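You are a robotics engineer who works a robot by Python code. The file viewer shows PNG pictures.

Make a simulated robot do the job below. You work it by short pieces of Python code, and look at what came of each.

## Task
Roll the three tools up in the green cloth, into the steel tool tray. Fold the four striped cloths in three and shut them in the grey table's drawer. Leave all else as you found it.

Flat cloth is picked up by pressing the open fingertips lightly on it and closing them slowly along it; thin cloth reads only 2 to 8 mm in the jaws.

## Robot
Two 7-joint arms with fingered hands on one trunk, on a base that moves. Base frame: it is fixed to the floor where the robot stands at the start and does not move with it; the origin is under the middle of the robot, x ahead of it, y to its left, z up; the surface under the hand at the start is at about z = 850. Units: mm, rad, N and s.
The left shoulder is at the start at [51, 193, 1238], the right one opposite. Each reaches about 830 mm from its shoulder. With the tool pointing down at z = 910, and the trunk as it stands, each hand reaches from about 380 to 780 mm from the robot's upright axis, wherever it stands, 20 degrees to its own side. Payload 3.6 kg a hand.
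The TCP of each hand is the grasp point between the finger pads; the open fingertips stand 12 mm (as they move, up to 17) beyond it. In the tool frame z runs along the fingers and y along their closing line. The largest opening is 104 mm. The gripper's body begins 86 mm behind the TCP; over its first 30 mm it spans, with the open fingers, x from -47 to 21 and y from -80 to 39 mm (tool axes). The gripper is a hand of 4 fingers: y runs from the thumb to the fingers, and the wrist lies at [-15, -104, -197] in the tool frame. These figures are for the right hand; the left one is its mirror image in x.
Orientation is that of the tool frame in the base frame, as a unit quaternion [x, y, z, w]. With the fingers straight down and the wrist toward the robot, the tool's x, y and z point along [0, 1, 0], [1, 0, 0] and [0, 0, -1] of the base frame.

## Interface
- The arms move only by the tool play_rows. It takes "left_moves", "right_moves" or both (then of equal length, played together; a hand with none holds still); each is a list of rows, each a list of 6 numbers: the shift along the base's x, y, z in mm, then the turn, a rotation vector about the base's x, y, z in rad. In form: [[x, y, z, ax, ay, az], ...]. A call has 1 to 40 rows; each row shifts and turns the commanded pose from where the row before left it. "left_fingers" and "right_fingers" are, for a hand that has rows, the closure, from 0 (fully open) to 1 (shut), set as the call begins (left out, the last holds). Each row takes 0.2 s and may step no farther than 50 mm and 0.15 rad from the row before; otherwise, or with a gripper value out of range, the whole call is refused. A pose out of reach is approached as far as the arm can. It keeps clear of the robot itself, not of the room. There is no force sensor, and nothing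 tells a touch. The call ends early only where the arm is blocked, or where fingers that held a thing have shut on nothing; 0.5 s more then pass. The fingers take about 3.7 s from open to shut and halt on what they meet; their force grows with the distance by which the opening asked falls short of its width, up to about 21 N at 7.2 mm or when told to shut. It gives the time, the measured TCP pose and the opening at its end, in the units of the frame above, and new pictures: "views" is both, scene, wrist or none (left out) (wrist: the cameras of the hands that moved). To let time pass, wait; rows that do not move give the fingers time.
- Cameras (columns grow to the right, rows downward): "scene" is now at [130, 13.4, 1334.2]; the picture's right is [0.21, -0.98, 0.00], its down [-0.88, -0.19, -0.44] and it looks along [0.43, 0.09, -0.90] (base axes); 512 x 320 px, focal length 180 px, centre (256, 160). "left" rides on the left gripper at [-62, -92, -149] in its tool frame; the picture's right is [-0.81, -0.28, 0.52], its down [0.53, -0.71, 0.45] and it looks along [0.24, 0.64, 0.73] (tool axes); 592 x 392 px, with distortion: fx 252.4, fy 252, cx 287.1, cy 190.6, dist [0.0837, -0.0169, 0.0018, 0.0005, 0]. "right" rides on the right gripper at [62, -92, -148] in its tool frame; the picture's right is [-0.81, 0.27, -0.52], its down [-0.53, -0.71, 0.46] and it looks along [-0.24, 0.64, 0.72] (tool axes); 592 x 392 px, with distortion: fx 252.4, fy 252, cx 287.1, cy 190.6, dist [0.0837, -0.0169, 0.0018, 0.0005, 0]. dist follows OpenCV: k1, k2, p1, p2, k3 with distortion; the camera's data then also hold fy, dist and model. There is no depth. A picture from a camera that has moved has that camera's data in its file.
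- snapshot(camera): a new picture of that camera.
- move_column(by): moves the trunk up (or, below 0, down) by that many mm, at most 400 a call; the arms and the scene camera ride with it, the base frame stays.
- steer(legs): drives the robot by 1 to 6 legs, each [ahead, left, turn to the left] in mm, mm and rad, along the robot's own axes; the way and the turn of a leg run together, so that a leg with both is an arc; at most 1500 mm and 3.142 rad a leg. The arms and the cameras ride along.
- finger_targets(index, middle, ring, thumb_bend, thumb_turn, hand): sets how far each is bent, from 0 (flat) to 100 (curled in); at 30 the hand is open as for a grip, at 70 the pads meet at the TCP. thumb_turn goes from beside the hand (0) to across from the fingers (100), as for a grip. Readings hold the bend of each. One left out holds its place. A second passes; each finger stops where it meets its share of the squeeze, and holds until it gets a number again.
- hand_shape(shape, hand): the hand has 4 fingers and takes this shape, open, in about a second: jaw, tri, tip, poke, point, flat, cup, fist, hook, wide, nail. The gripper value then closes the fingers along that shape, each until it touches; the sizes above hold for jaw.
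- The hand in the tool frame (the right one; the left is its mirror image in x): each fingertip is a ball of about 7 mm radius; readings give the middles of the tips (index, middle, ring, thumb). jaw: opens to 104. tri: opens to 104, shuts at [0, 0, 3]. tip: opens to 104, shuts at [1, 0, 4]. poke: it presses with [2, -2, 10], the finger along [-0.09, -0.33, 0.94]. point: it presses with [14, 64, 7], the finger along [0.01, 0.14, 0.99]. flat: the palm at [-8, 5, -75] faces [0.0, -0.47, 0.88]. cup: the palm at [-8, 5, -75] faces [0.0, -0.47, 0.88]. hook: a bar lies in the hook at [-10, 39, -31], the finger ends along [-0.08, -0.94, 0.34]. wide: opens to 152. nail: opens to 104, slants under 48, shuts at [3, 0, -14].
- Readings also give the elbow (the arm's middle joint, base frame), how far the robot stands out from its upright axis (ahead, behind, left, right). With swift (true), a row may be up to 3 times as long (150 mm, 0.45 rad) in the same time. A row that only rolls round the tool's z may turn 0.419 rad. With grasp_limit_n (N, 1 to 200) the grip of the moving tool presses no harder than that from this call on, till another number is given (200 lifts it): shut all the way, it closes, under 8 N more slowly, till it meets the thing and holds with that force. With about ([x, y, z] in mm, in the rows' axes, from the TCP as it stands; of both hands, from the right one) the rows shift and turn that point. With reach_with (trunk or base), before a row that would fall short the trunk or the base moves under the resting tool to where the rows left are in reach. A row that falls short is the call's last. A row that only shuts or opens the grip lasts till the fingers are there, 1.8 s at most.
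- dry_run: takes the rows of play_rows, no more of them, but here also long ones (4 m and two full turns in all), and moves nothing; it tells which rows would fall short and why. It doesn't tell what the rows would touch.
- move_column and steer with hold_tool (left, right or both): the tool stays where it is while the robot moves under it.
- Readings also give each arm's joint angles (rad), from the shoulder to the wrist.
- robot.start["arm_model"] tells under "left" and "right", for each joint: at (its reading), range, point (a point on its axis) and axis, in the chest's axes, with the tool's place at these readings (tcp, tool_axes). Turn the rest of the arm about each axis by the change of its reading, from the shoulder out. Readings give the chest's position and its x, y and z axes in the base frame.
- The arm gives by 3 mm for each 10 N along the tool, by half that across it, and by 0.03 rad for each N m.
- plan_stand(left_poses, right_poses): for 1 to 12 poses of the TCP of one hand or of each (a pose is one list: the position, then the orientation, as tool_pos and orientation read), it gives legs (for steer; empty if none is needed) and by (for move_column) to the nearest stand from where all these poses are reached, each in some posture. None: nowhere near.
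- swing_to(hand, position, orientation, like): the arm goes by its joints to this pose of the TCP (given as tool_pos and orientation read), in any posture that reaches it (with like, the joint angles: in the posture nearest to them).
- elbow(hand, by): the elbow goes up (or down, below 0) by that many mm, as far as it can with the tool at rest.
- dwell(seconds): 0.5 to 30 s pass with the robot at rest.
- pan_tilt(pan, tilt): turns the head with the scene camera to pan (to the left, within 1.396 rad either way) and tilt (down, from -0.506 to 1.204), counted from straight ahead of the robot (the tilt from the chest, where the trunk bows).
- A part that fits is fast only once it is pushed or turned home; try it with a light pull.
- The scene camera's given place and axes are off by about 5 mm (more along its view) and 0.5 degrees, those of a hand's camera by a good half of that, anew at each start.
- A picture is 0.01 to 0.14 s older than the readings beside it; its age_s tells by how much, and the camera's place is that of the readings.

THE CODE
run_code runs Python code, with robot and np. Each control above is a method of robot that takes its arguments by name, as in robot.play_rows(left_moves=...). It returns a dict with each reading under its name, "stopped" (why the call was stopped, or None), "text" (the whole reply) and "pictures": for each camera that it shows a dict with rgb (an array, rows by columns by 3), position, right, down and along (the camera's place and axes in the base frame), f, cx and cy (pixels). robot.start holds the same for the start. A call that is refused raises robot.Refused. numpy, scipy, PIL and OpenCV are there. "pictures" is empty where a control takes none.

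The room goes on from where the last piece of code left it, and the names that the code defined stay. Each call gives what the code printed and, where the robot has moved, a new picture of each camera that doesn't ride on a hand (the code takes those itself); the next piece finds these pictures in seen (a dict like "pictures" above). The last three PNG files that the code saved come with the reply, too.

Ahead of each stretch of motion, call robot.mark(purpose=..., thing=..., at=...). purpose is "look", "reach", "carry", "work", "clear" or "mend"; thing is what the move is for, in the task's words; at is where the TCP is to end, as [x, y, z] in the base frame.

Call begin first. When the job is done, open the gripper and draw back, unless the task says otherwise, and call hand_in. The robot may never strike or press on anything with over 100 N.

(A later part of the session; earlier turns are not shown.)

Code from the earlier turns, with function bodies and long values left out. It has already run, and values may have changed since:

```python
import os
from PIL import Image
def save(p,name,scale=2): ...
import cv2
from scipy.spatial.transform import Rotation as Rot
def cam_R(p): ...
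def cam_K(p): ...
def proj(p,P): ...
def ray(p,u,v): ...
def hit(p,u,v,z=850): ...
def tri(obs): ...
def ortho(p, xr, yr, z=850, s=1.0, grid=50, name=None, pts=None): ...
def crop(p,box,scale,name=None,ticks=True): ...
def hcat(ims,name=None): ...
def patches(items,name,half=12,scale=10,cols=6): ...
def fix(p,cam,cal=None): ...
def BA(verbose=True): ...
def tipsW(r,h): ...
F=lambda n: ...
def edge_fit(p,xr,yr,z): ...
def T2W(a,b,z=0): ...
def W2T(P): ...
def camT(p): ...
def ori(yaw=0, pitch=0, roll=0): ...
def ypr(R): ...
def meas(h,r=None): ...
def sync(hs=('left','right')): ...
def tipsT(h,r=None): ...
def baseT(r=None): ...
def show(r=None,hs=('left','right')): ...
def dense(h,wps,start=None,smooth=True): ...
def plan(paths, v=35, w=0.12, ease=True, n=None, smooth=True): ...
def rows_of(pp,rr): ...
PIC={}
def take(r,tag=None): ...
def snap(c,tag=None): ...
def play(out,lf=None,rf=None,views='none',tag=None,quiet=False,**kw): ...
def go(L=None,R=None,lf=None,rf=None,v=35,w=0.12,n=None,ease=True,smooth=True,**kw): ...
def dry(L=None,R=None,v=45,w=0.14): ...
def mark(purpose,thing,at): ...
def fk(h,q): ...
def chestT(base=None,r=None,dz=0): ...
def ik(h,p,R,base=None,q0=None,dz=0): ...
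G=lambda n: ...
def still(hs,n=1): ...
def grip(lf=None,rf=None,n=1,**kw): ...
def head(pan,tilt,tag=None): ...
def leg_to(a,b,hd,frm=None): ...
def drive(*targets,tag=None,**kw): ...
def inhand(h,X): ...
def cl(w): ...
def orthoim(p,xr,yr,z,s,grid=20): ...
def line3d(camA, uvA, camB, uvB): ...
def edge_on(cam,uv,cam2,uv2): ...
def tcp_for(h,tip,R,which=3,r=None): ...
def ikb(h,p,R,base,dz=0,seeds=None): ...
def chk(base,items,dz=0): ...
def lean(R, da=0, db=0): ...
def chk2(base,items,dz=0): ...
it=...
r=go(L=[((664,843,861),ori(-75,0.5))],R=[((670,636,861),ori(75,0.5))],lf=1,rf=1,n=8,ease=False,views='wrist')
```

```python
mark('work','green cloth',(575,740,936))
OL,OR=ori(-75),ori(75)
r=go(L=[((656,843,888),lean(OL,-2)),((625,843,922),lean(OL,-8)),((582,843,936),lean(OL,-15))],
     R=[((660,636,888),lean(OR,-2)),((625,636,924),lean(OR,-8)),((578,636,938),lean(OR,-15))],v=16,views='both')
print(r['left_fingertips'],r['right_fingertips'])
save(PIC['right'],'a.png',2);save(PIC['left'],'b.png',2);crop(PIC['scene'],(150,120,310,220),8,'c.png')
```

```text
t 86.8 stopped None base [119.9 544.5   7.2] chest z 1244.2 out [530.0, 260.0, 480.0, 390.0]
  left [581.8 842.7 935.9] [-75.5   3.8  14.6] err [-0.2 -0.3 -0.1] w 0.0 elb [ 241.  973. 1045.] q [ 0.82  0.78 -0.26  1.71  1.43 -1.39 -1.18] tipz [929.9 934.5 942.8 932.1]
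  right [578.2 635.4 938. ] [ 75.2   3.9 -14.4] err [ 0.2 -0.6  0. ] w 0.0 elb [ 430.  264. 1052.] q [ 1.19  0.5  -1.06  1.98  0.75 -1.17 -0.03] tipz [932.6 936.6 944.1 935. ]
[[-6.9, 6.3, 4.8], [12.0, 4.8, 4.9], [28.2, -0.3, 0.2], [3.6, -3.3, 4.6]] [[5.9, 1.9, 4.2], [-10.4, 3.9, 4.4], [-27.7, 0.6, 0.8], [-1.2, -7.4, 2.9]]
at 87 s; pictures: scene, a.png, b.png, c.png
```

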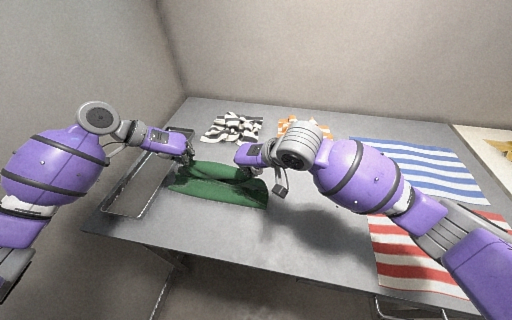

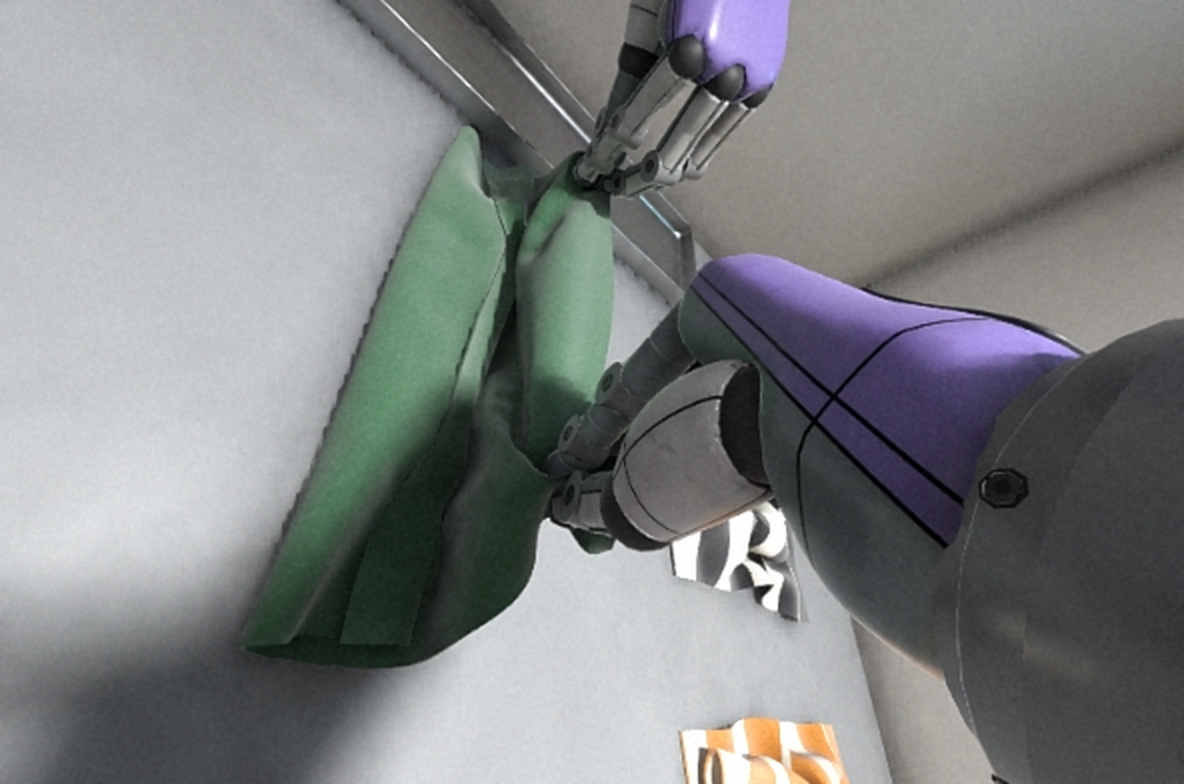

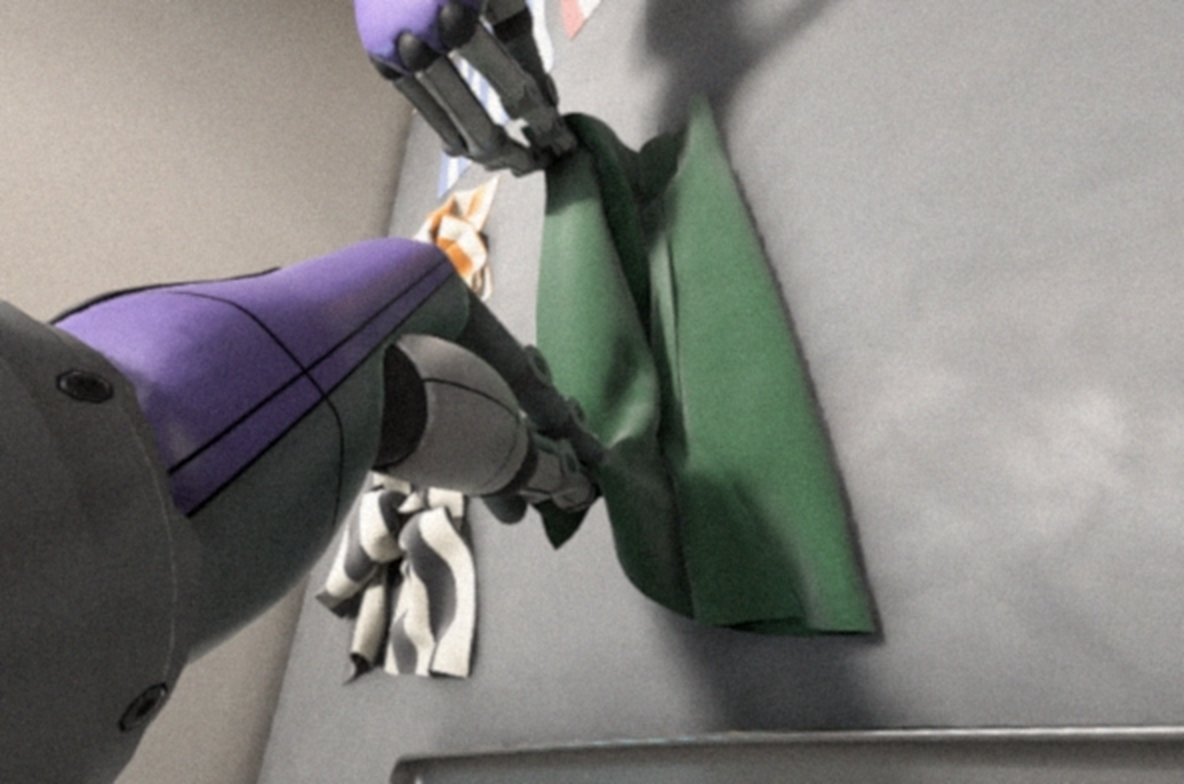

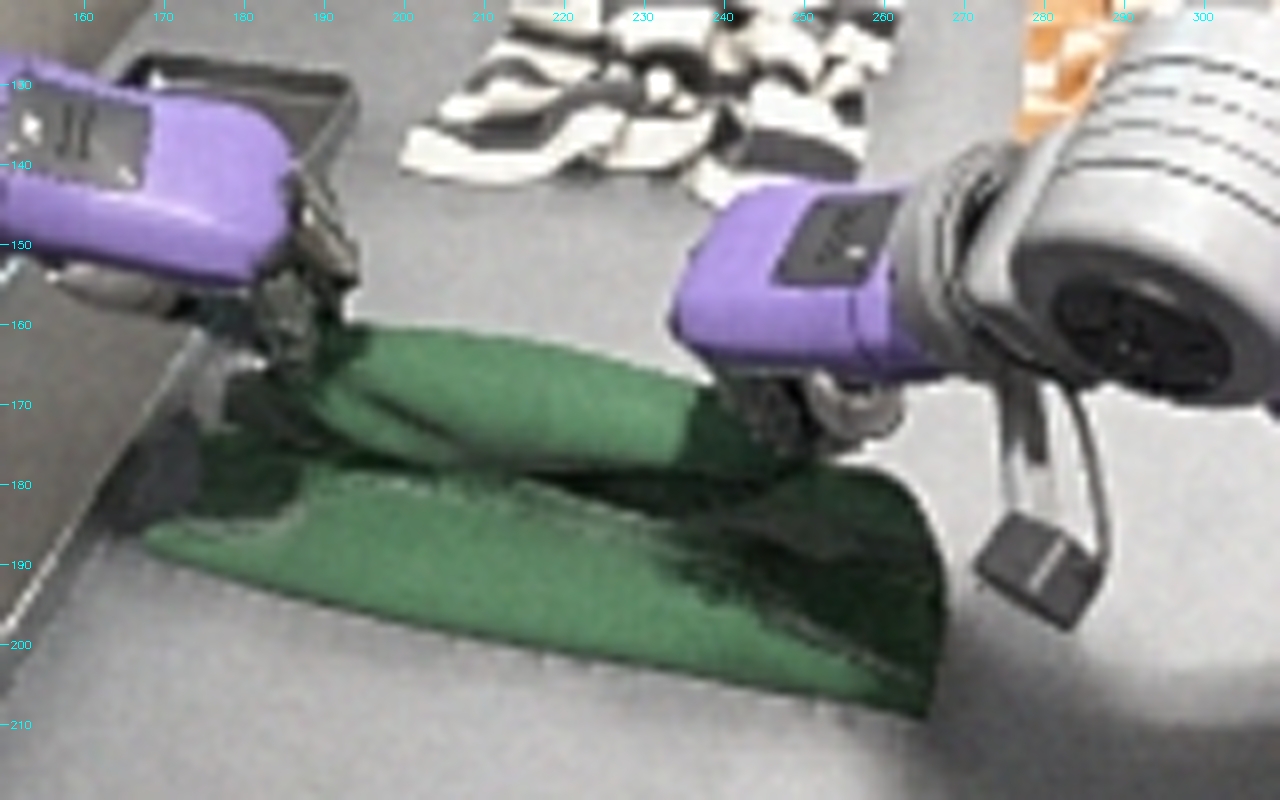

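```python
Lw=[((535,847,928),lean(OL,-32)),((500,849,902),lean(OL,-50)),((486,849,876),lean(OL,-60))]
Rw=[((531,632,930),lean(OR,-32)),((495,630,902),lean(OR,-50)),((481,630,876),lean(OR,-60))]
d=dry(L=Lw,R=Rw)
chk2(tuple(baseT()),[('left',*Lw[-1]),('right',*Rw[-1])])
if 'every row is in reach' in d['text']:
    mark('work','green cloth',(484,740,876))
    r=go(L=Lw,R=Rw,v=14,w=0.09,views='both')
    save(PIC['right'],'a.png',2);save(PIC['left'],'b.png',2);crop(PIC['scene'],(140,140,310,250),8,'c.png')
```

```text
every row is in reach
left fingertips at the last pose, as now bent (base frame): [[591.0, 772.0, 869.0], [601.0, 777.0, 885.0], [605.0, 786.0, 899.0], [596.0, 784.0, 876.0]]
right fingertips at the last pose, as now bent (base frame): [[559.0, 567.0, 869.0], [566.0, 563.0, 883.0], [570.0, 555.0, 898.0], [559.0, 555.0, 874.0]]
base (np.float64(119.88037903088181), np.float64(544.4569264169685), np.float64(7.16197243913529))
   l [486 849 876] [-82.  13.  59.] err 0 [ 0.26  1.4  -0.78  1.97  0.76  0.44 -0.91] elb [ 120. 1047. 1163.] wr [309. 954. 964.]
   r [481 630 876] [ 82.  13. -59.] err 0 [ 0.7   0.55 -1.46  2.15 -0.82 -1.02  0.27] elb [307. 236. 972.] wr [304. 525. 964.]
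t 92.5 stopped None base [119.9 544.5   7.2] chest z 1245.1 out [430.0, 260.0, 450.0, 390.0]
  left [486.1 847.5 876.3] [-82.4  13.1  58.9] err [ 0.1 -1.5  0.3] w 0.0 elb [ 28. 888. 986.] q [-0.11  0.51  0.29  1.97  1.78 -0.86 -2.36] tipz [872.  885.  899.7 876.8]
  right [480.1 631.3 877.2] [ 82.8  13.1 -59.2] err [-0.9  1.3  1.2] w 0.0 elb [295. 236. 968.] q [ 0.65  0.55 -1.4   2.15 -0.82 -0.98  0.23] tipz [870.9 885.6 900.1 874.3]
at 93 s; pictures: scene, a.png, b.png, c.png
```

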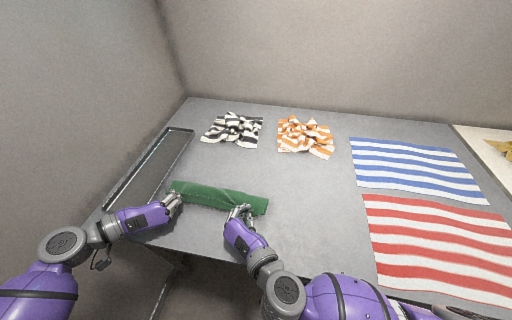

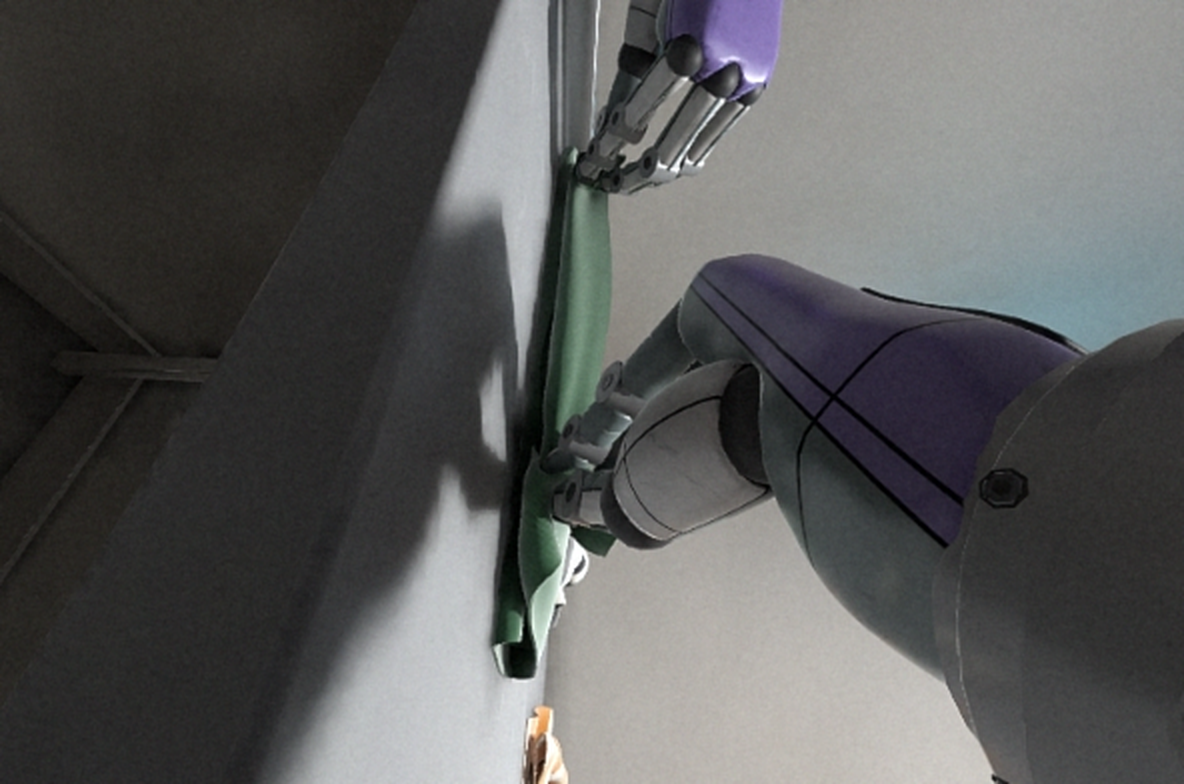

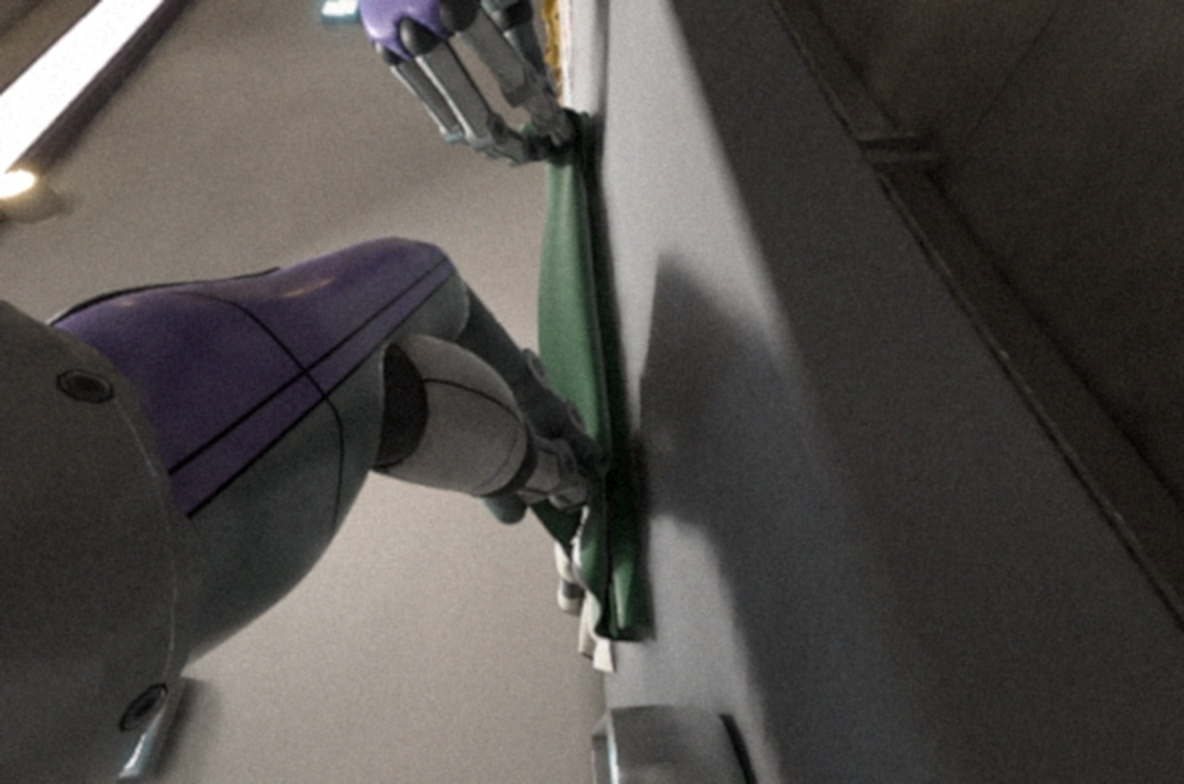

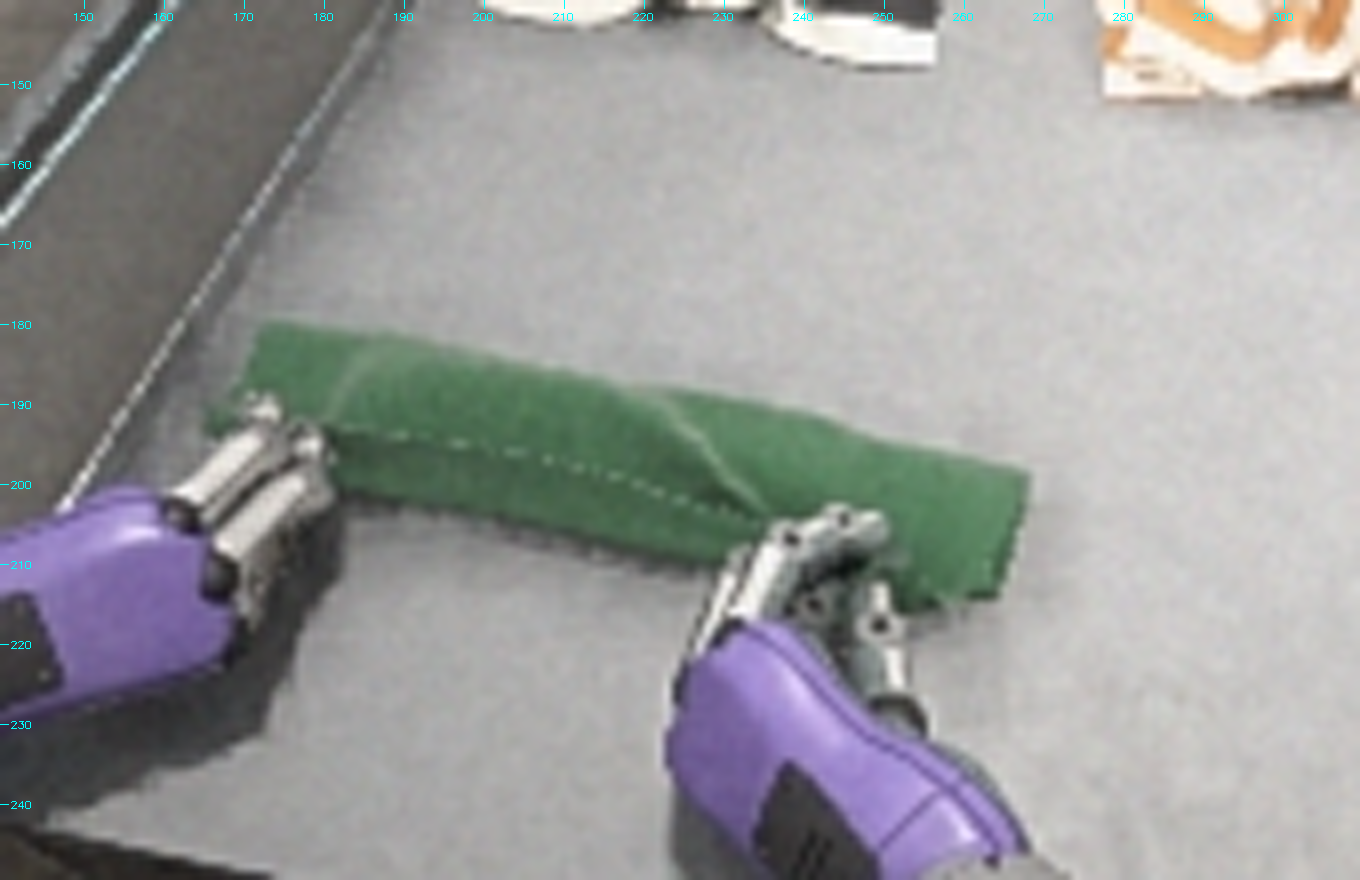

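```python
ortho(PIC['scene'],(420,620),(560,920),860,3,grid=20,name='c.png')
Lw=[((484,849,886),lean(ori(-85),-80))]
Rw=[((479,630,886),lean(ori(85),-80))]
d=dry(L=Lw,R=Rw)
if 'every row is in reach' in d['text']:
    r=go(L=Lw,R=Rw,v=14,w=0.09,views='both')
    save(PIC['right'],'a.png',2);crop(PIC['scene'],(140,140,310,250),8,'b.png');os.utime('c.png')
```

```text
every row is in reach
left fingertips at the last pose, as now bent (base frame): [[592.0, 772.0, 881.0], [596.0, 775.0, 898.0], [594.0, 782.0, 913.0], [594.0, 784.0, 889.0]]
right fingertips at the last pose, as now bent (base frame): [[559.0, 567.0, 880.0], [562.0, 567.0, 897.0], [561.0, 560.0, 912.0], [558.0, 556.0, 886.0]]
t 97.3 stopped None base [119.9 544.5   7.2] chest z 1244.3 out [420.0, 260.0, 440.0, 390.0]
  left [484.  848.4 886.4] [-89.4   4.8  80. ] err [-0.  -0.6  0.4] w 0.0 elb [ 28. 840. 964.] q [-0.09  0.33  0.38  1.88  1.94 -1.01 -2.96] tipz [882.  898.  914.  889.5]
  right [477.9 630.6 886.4] [ 89.6   5.  -80.1] err [-1.1  0.6  0.4] w 0.0 elb [292. 237. 966.] q [ 0.65  0.54 -1.5   2.05 -1.19 -0.97  0.17] tipz [880.  897.2 913.5 885.7]
at 98 s; pictures: scene, a.png, b.png, c.png
```

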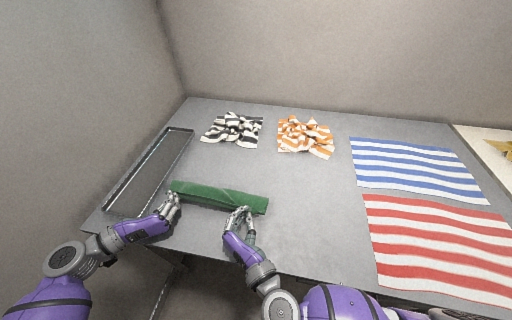

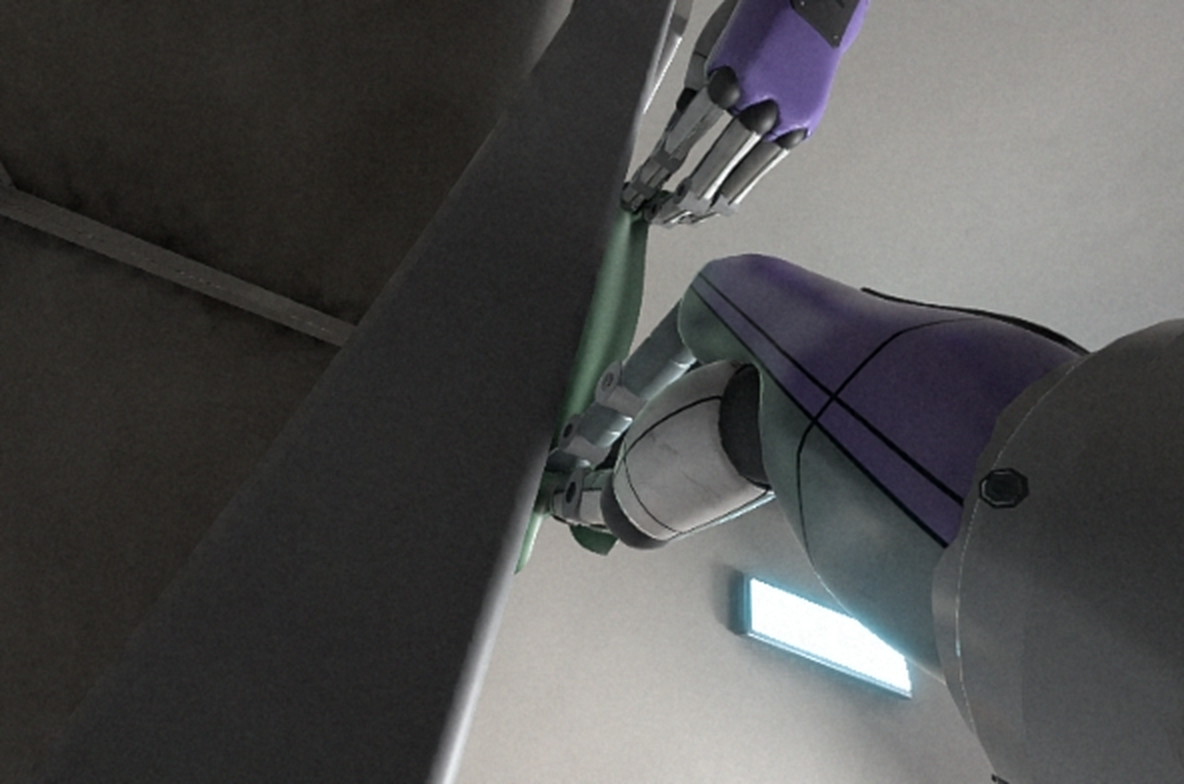

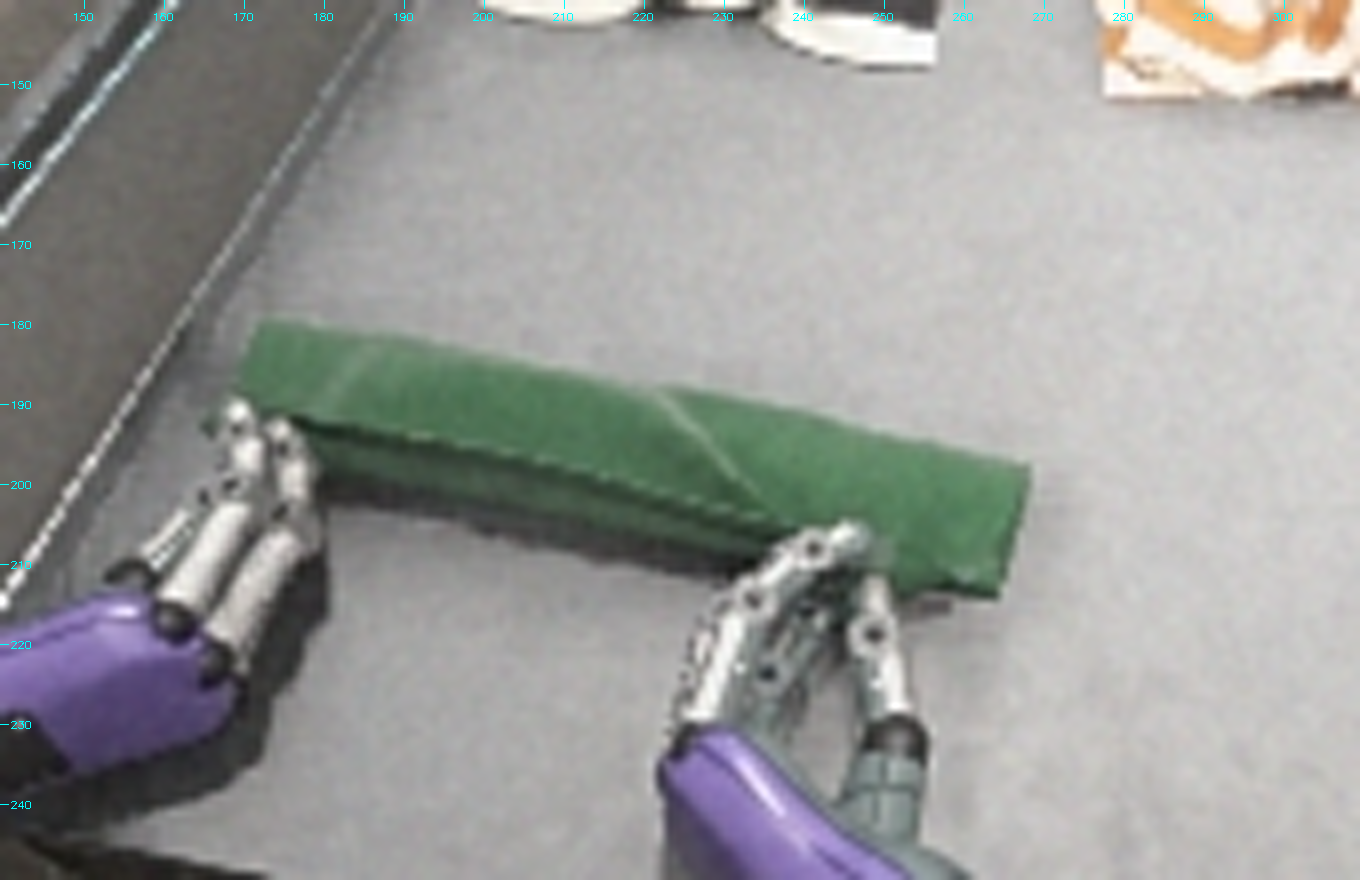

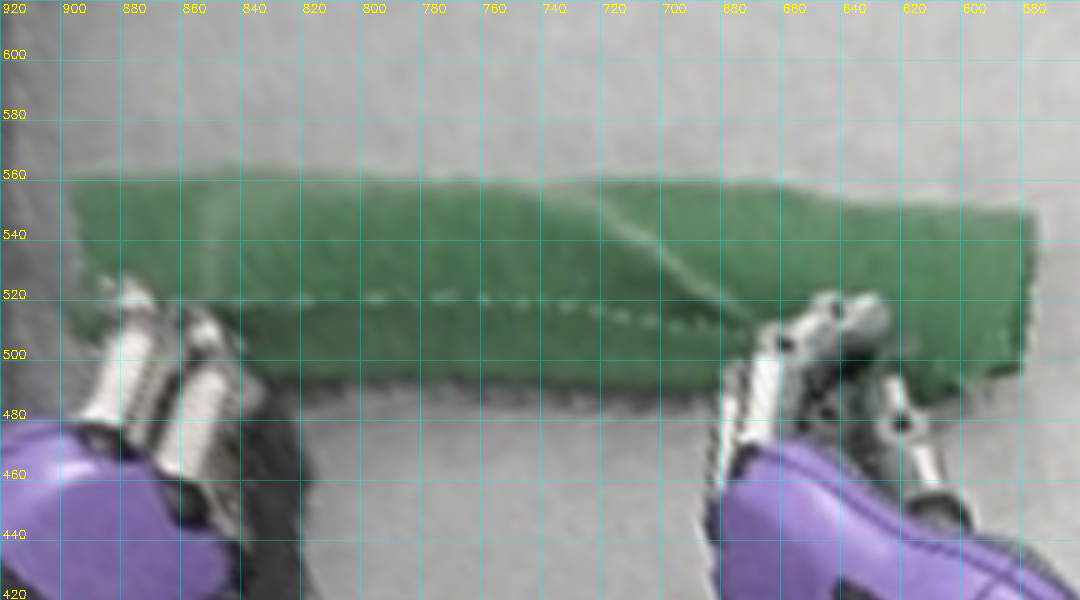

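```python
mark('clear','green cloth',(455,740,888))
r=go(L=[((478,849,886),None),((455,849,890),lean(ori(-85),-76))],R=[((473,630,886),None),((450,630,890),lean(ori(85),-76))],lf=cl(26),rf=cl(26),n=7,ease=False,views='both')
save(PIC['right'],'a.png',2);crop(PIC['scene'],(140,140,310,250),8,'b.png')
ortho(PIC['scene'],(420,620),(560,920),860,3,grid=20,name='c.png')
```

```text
t 99.8 stopped None base [119.9 544.5   7.2] chest z 1244.3 out [390.0, 260.0, 440.0, 390.0]
  left [455.3 848.3 889.8] [-88.9   4.8  76.1] err [ 0.3 -0.7 -0.2] w 26.7 elb [  1. 842. 978.] q [-0.19  0.35  0.42  1.97  1.92 -1.   -2.88] tipz [885.1 901.  917.5 886.9]
  right [450.  628.8 890.3] [ 88.7   4.9 -76.3] err [ 0.  -1.2  0.3] w 27.1 elb [277. 235. 962.] q [ 0.6   0.54 -1.51  2.13 -1.13 -1.02  0.09] tipz [885.  901.9 918.1 887.5]
at 100 s; pictures: scene, a.png, b.png, c.png
```

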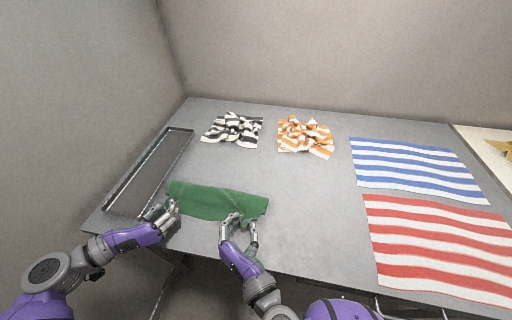

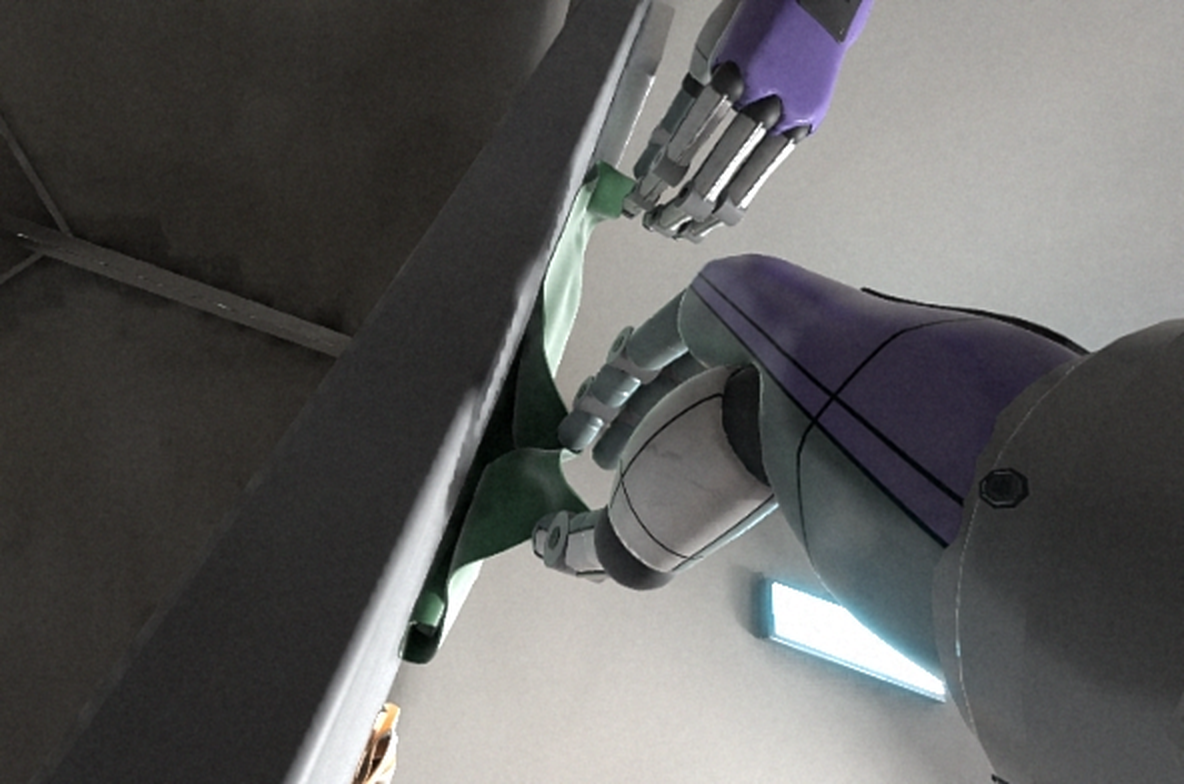

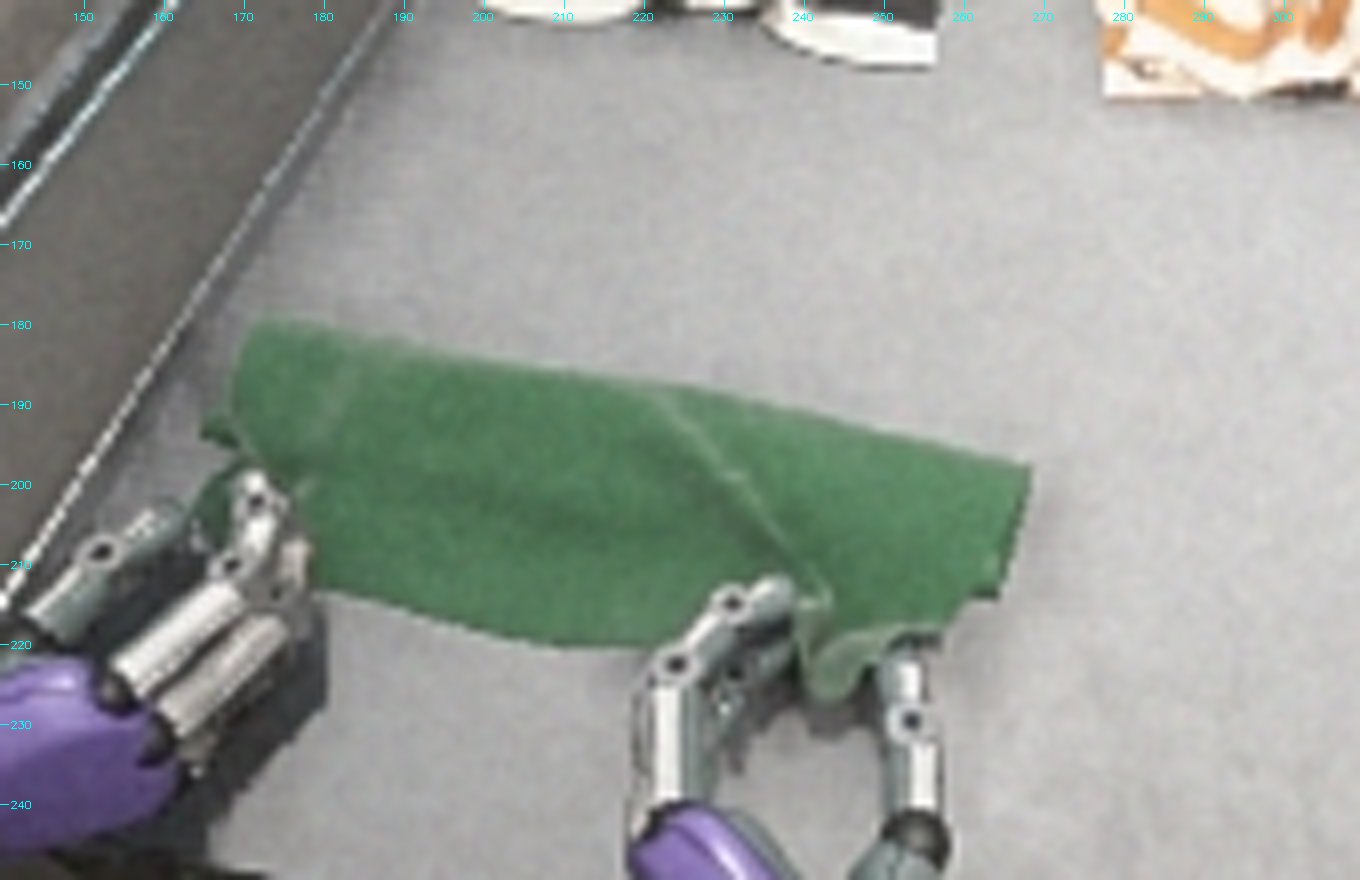

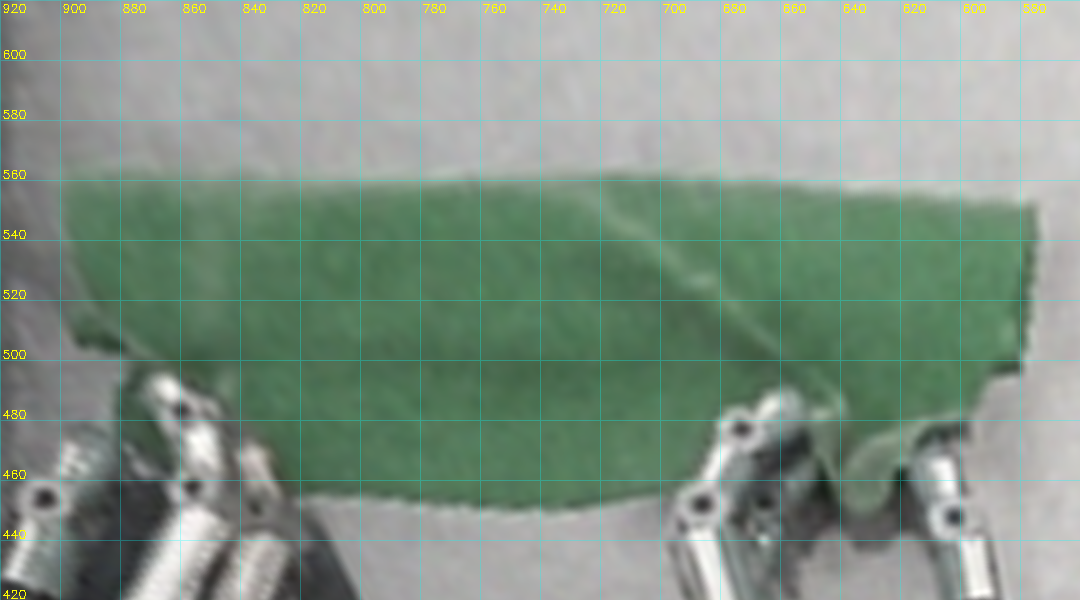

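```python
def bright(p,name,g=0.5,scale=2):
    a=(255*(np.asarray(p['rgb'])/255.)**g).astype(np.uint8);Image.fromarray(a).resize((a.shape[1]*scale,a.shape[0]*scale),Image.LANCZOS).save(name)
bright(PIC['left'],'a.png',0.5)
def front(p,a,br,zr,s=1.5,g=0.5):
    W=int((br[1]-br[0])*s);H=int((zr[1]-zr[0])*s)
    Z,B=np.meshgrid(zr[1]-(np.arange(H)+.5)/s,br[1]-(np.arange(W)+.5)/s,indexing='ij')
    uv=proj(p,np.stack([np.full(Z.size,a),B.ravel(),Z.ravel()],1)).astype(np.float32)
    im=cv2.remap(np.asarray(p['rgb']).astype(np.uint8),uv[:,0].reshape(H,W),uv[:,1].reshape(H,W),cv2.INTER_CUBIC)
    im=(255*np.clip((im/110.),0,1)**g).astype(np.uint8)
    for b in range(int(np.ceil(br[0]/50))*50,br[1],50): c=int((br[1]-b)*s);cv2.line(im,(c,0),(c,8),(255,255,0),1);cv2.putText(im,str(b),(c+2,18),0,0.4,(255,255,0),1)
    for z in range(int(np.ceil(zr[0]/50))*50,zr[1],50): c=int((zr[1]-z)*s);cv2.line(im,(0,c),(8,c),(255,255,0),1);cv2.putText(im,str(z),(10,c+4),0,0.4,(255,255,0),1)
    return im
Image.fromarray(np.concatenate([front(c,372,(-250,700),(640,870)) for c in (G('P0'),G('L0'),PIC['t1s'])],0)).save('b.png')
crop(PIC['scene'],(70,85,230,245),6,'c.png')
```

```text
at 100 s; pictures: a.png, b.png, c.png
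```

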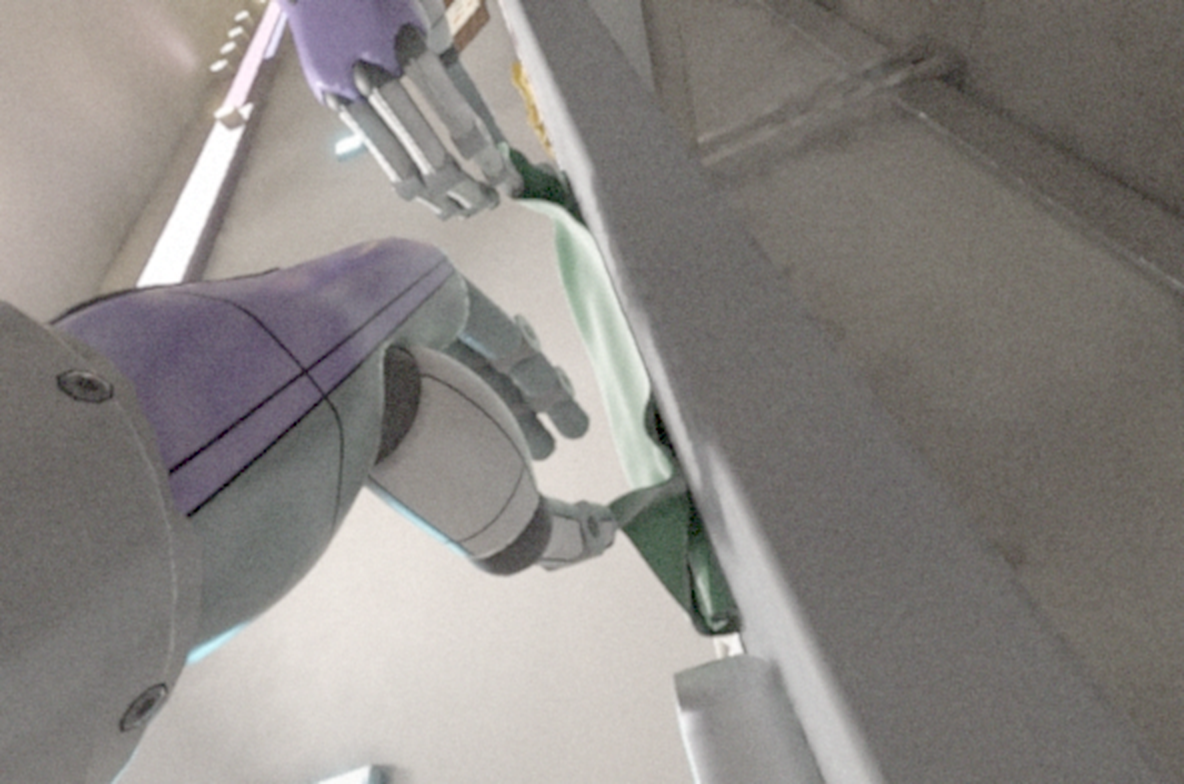

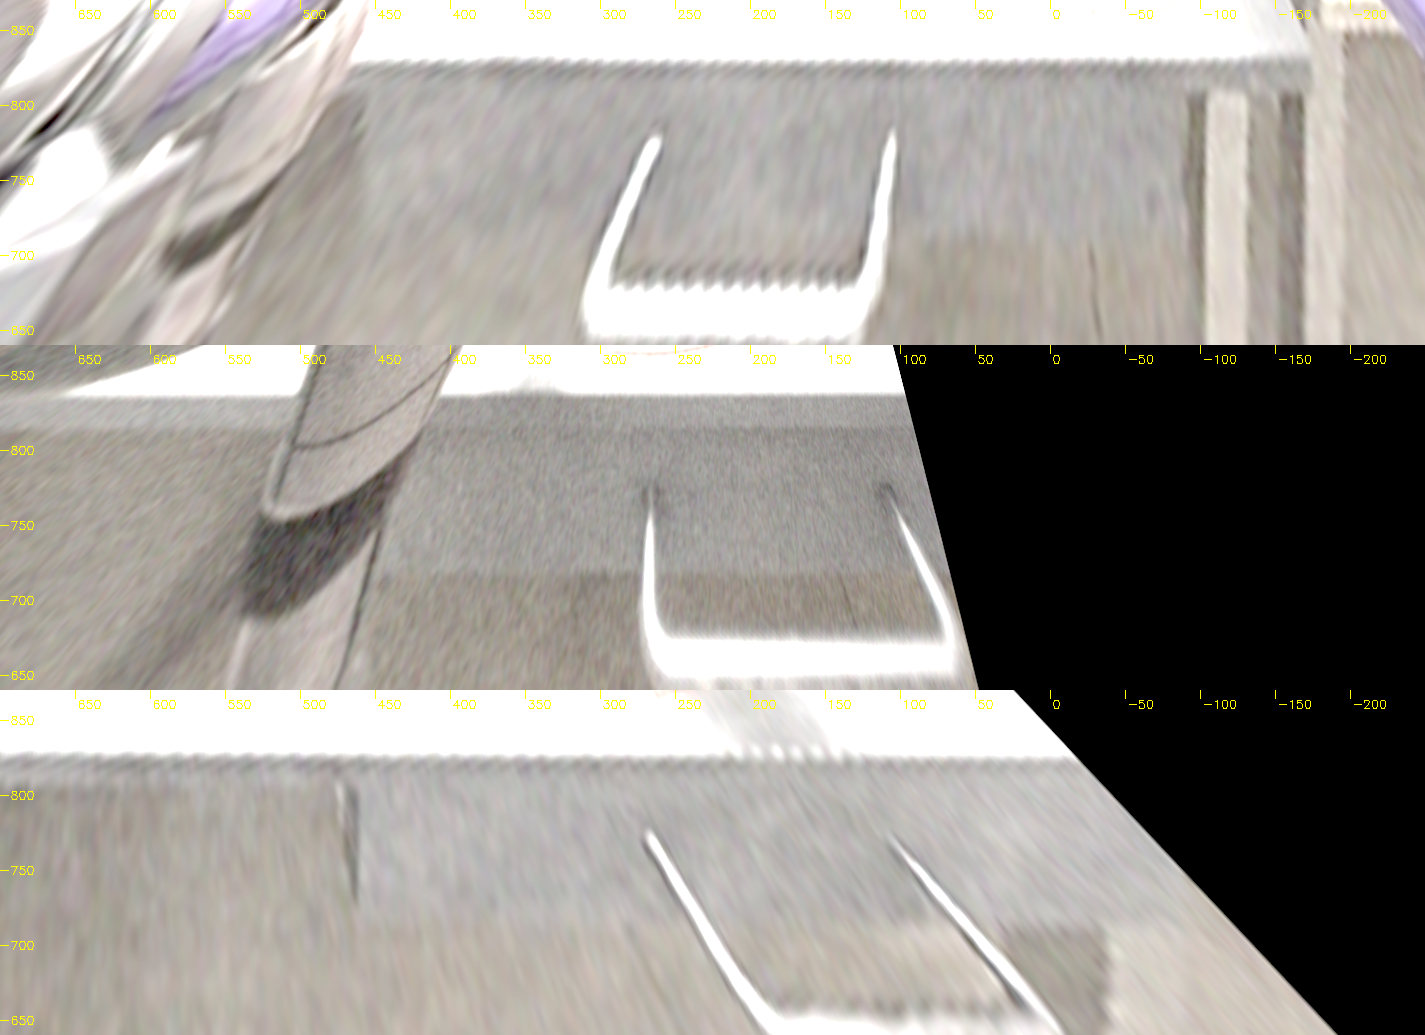

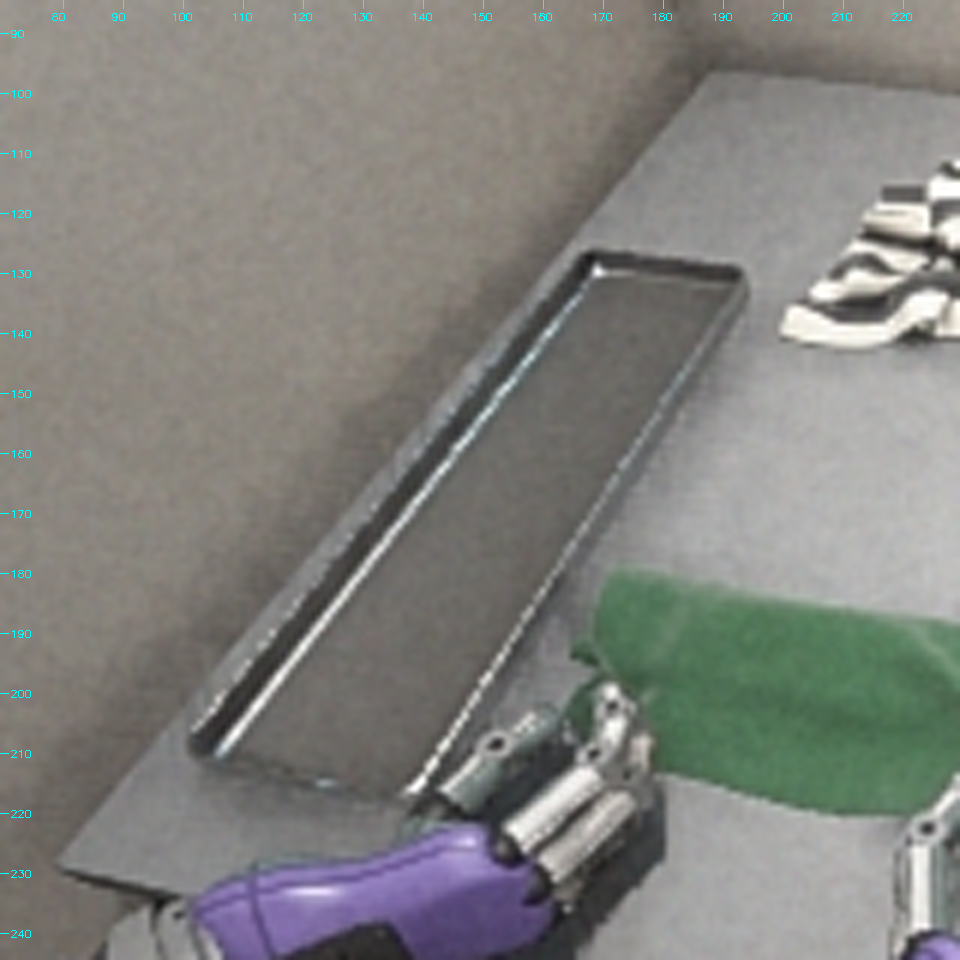

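```python
Sc=PIC['scene']
X,e=tri([(Sc,193.5,129.7),(PIC['g0r'],222,34),(G('P0'),120.5,21.5)]);print('far right rim',X,e)
zr=X[2]
for uv in [(167,126.3),(101,207),(139,216),(193.5,129.7),(106,209.5),(169,129.5)]: print(uv,hit(Sc,*uv,zr).round(0),hit(Sc,*uv,853).round(0))
print('table corner',hit(Sc,79,228.5,850),hit(Sc,188,96.5,850))
# room corner as a vertical line
def vert(obs_):
    A=[];b=[]
    for p,u,v in obs_:
        d=ray(p,u,v)[:2];n=np.array([-d[1],d[0]])/np.linalg.norm(d);A.append(n);b.append(n@p['position'][:2])
    return np.linalg.lstsq(np.array(A),np.array(b),rcond=None)[0]
print('room corner',vert([(G('P1'),270,20),(PIC['g0s'],186,25),(PIC['t1r'],435,113),(PIC['b1l'],155,112)]))
for nm,uvs in [('g0s',[(183,262),(160,318)]),('t1s',[(183,262),(162,312)])]:
    print([hit(PIC[nm],*uv,0).round(0) for uv in uvs])
crop(PIC['t1s'],(130,220,230,320),8,'a.png')
```

```text
far right rim [804.069 923.323 870.233] [0.37383670762936094, 2.3871037698505084, 0.5888697817014823]
(167, 126.3) [ 805. 1044.  870.] [ 824. 1061.  853.]
(101, 207) [ 427. 1045.  870.] [ 433. 1062.  853.]
(139, 216) [423. 922. 870.] [428. 934. 853.]
(193.5, 129.7) [805. 925. 870.] [824. 938. 853.]
(106, 209.5) [ 423. 1025.  870.] [ 429. 1042.  853.]
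(169, 129.5) [ 787. 1026.  870.] [ 805. 1042.  853.]
table corner [ 366.193 1077.122  850.   ] [1082.899 1081.509  850.   ]
room corner [736.756 912.334]
[array([ 346., 1137.,    0.]), array([  61., 1140.,    0.])]
[array([ 346., 1137.,    0.]), array([  86., 1143.,    0.])]
at 100 s; pictures: a.png
```

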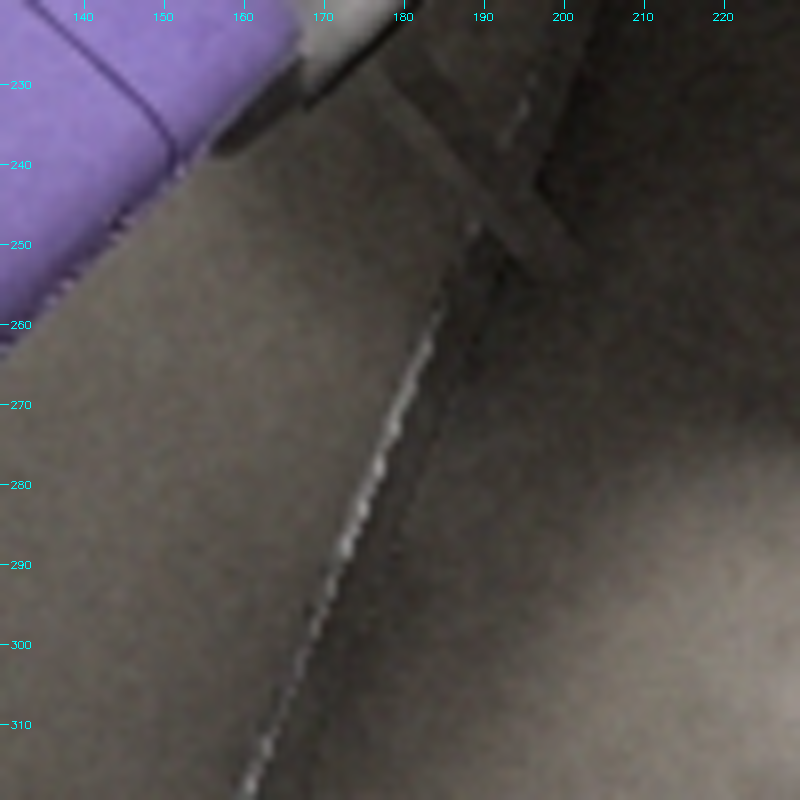

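```python
chk2((180,640,17),[('right',(614,1030,920),ori(90,30)),('right',(614,986,867),ori(90,5)),('right',(614,986,930),ori(90,5))])
Lw=[((425,856,905),lean(ori(-80),-62)),((392,872,940),lean(ori(-45),-40)),((380,880,955),ori(-15,30))]
Rw=[((428,632,905),lean(ori(80),-62)),((470,690,935),lean(ori(35),-25)),((527,738,905),ori(0,0))]
d=dry(L=Lw,R=Rw)
if 'every row is in reach' in d['text']:
    mark('reach','rolled green cloth',(527,738,905))
    r=go(L=Lw,R=Rw,rf=cl(74),v=35,w=0.13,views='both',tag='r1')
    save(PIC['right'],'a.png',2);save(PIC['left'],'b.png',2)
    hcat([orthoim(PIC['left'],(420,620),(560,920),858,2.1),orthoim(PIC['right'],(420,620),(560,920),858,2.1)],'c.png')
```

```text
base (180, 640, 17)
   r [ 614 1030  920] [90. 30. -0.] err 0 [ 1.02 -0.22 -0.59  1.11  1.   -0.86 -0.88] elb [ 453.  613. 1012.] wr [ 629.  841. 1039.]
   r [614 986 867] [90.  5.  0.] err 0 [ 1.1  -0.26 -0.64  1.02  0.67 -1.14 -0.64] elb [ 464.  628. 1031.] wr [ 629.  865. 1054.]
   r [614 986 930] [90.  5.  0.] err 0 [ 1.16 -0.26 -0.62  1.16  0.66 -1.29 -0.54] elb [ 474.  631. 1043.] wr [ 629.  865. 1117.]
every row is in reach
left fingertips at the last pose, as now bent (base frame): [[506.0, 811.0, 962.0], [512.0, 827.0, 962.0], [517.0, 842.0, 966.0], [473.0, 831.0, 941.0]]
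right fingertips at the last pose, as now bent (base frame): [[639.0, 667.0, 901.0], [636.0, 650.0, 901.0], [633.0, 635.0, 904.0], [596.0, 667.0, 902.0]]
t 104.0 stopped None base [119.9 544.5   7.2] chest z 1244.7 out [500.0, 260.0, 480.0, 260.0]
  left [380.2 879.9 955.3] [-14.7  30.2  -0.2] err [ 0.2 -0.1  0.3] w 26.7 elb [ -84.  911. 1108.] q [-0.73  0.62  0.7   2.43  1.56 -0.45 -0.74] tipz [962.4 962.6 966.5 942. ]
  right [527.5 737.6 904.5] [-0.   0.1 -0.1] err [ 0.5 -0.4 -0.5] w 75.2 elb [330. 478. 979.] q [ 0.83 -0.24 -0.96  1.66 -0.34 -1.81  0.99] tipz [900.5 901.2 904.7 901.1]
at 104 s; pictures: scene, a.png, b.png, c.png
```

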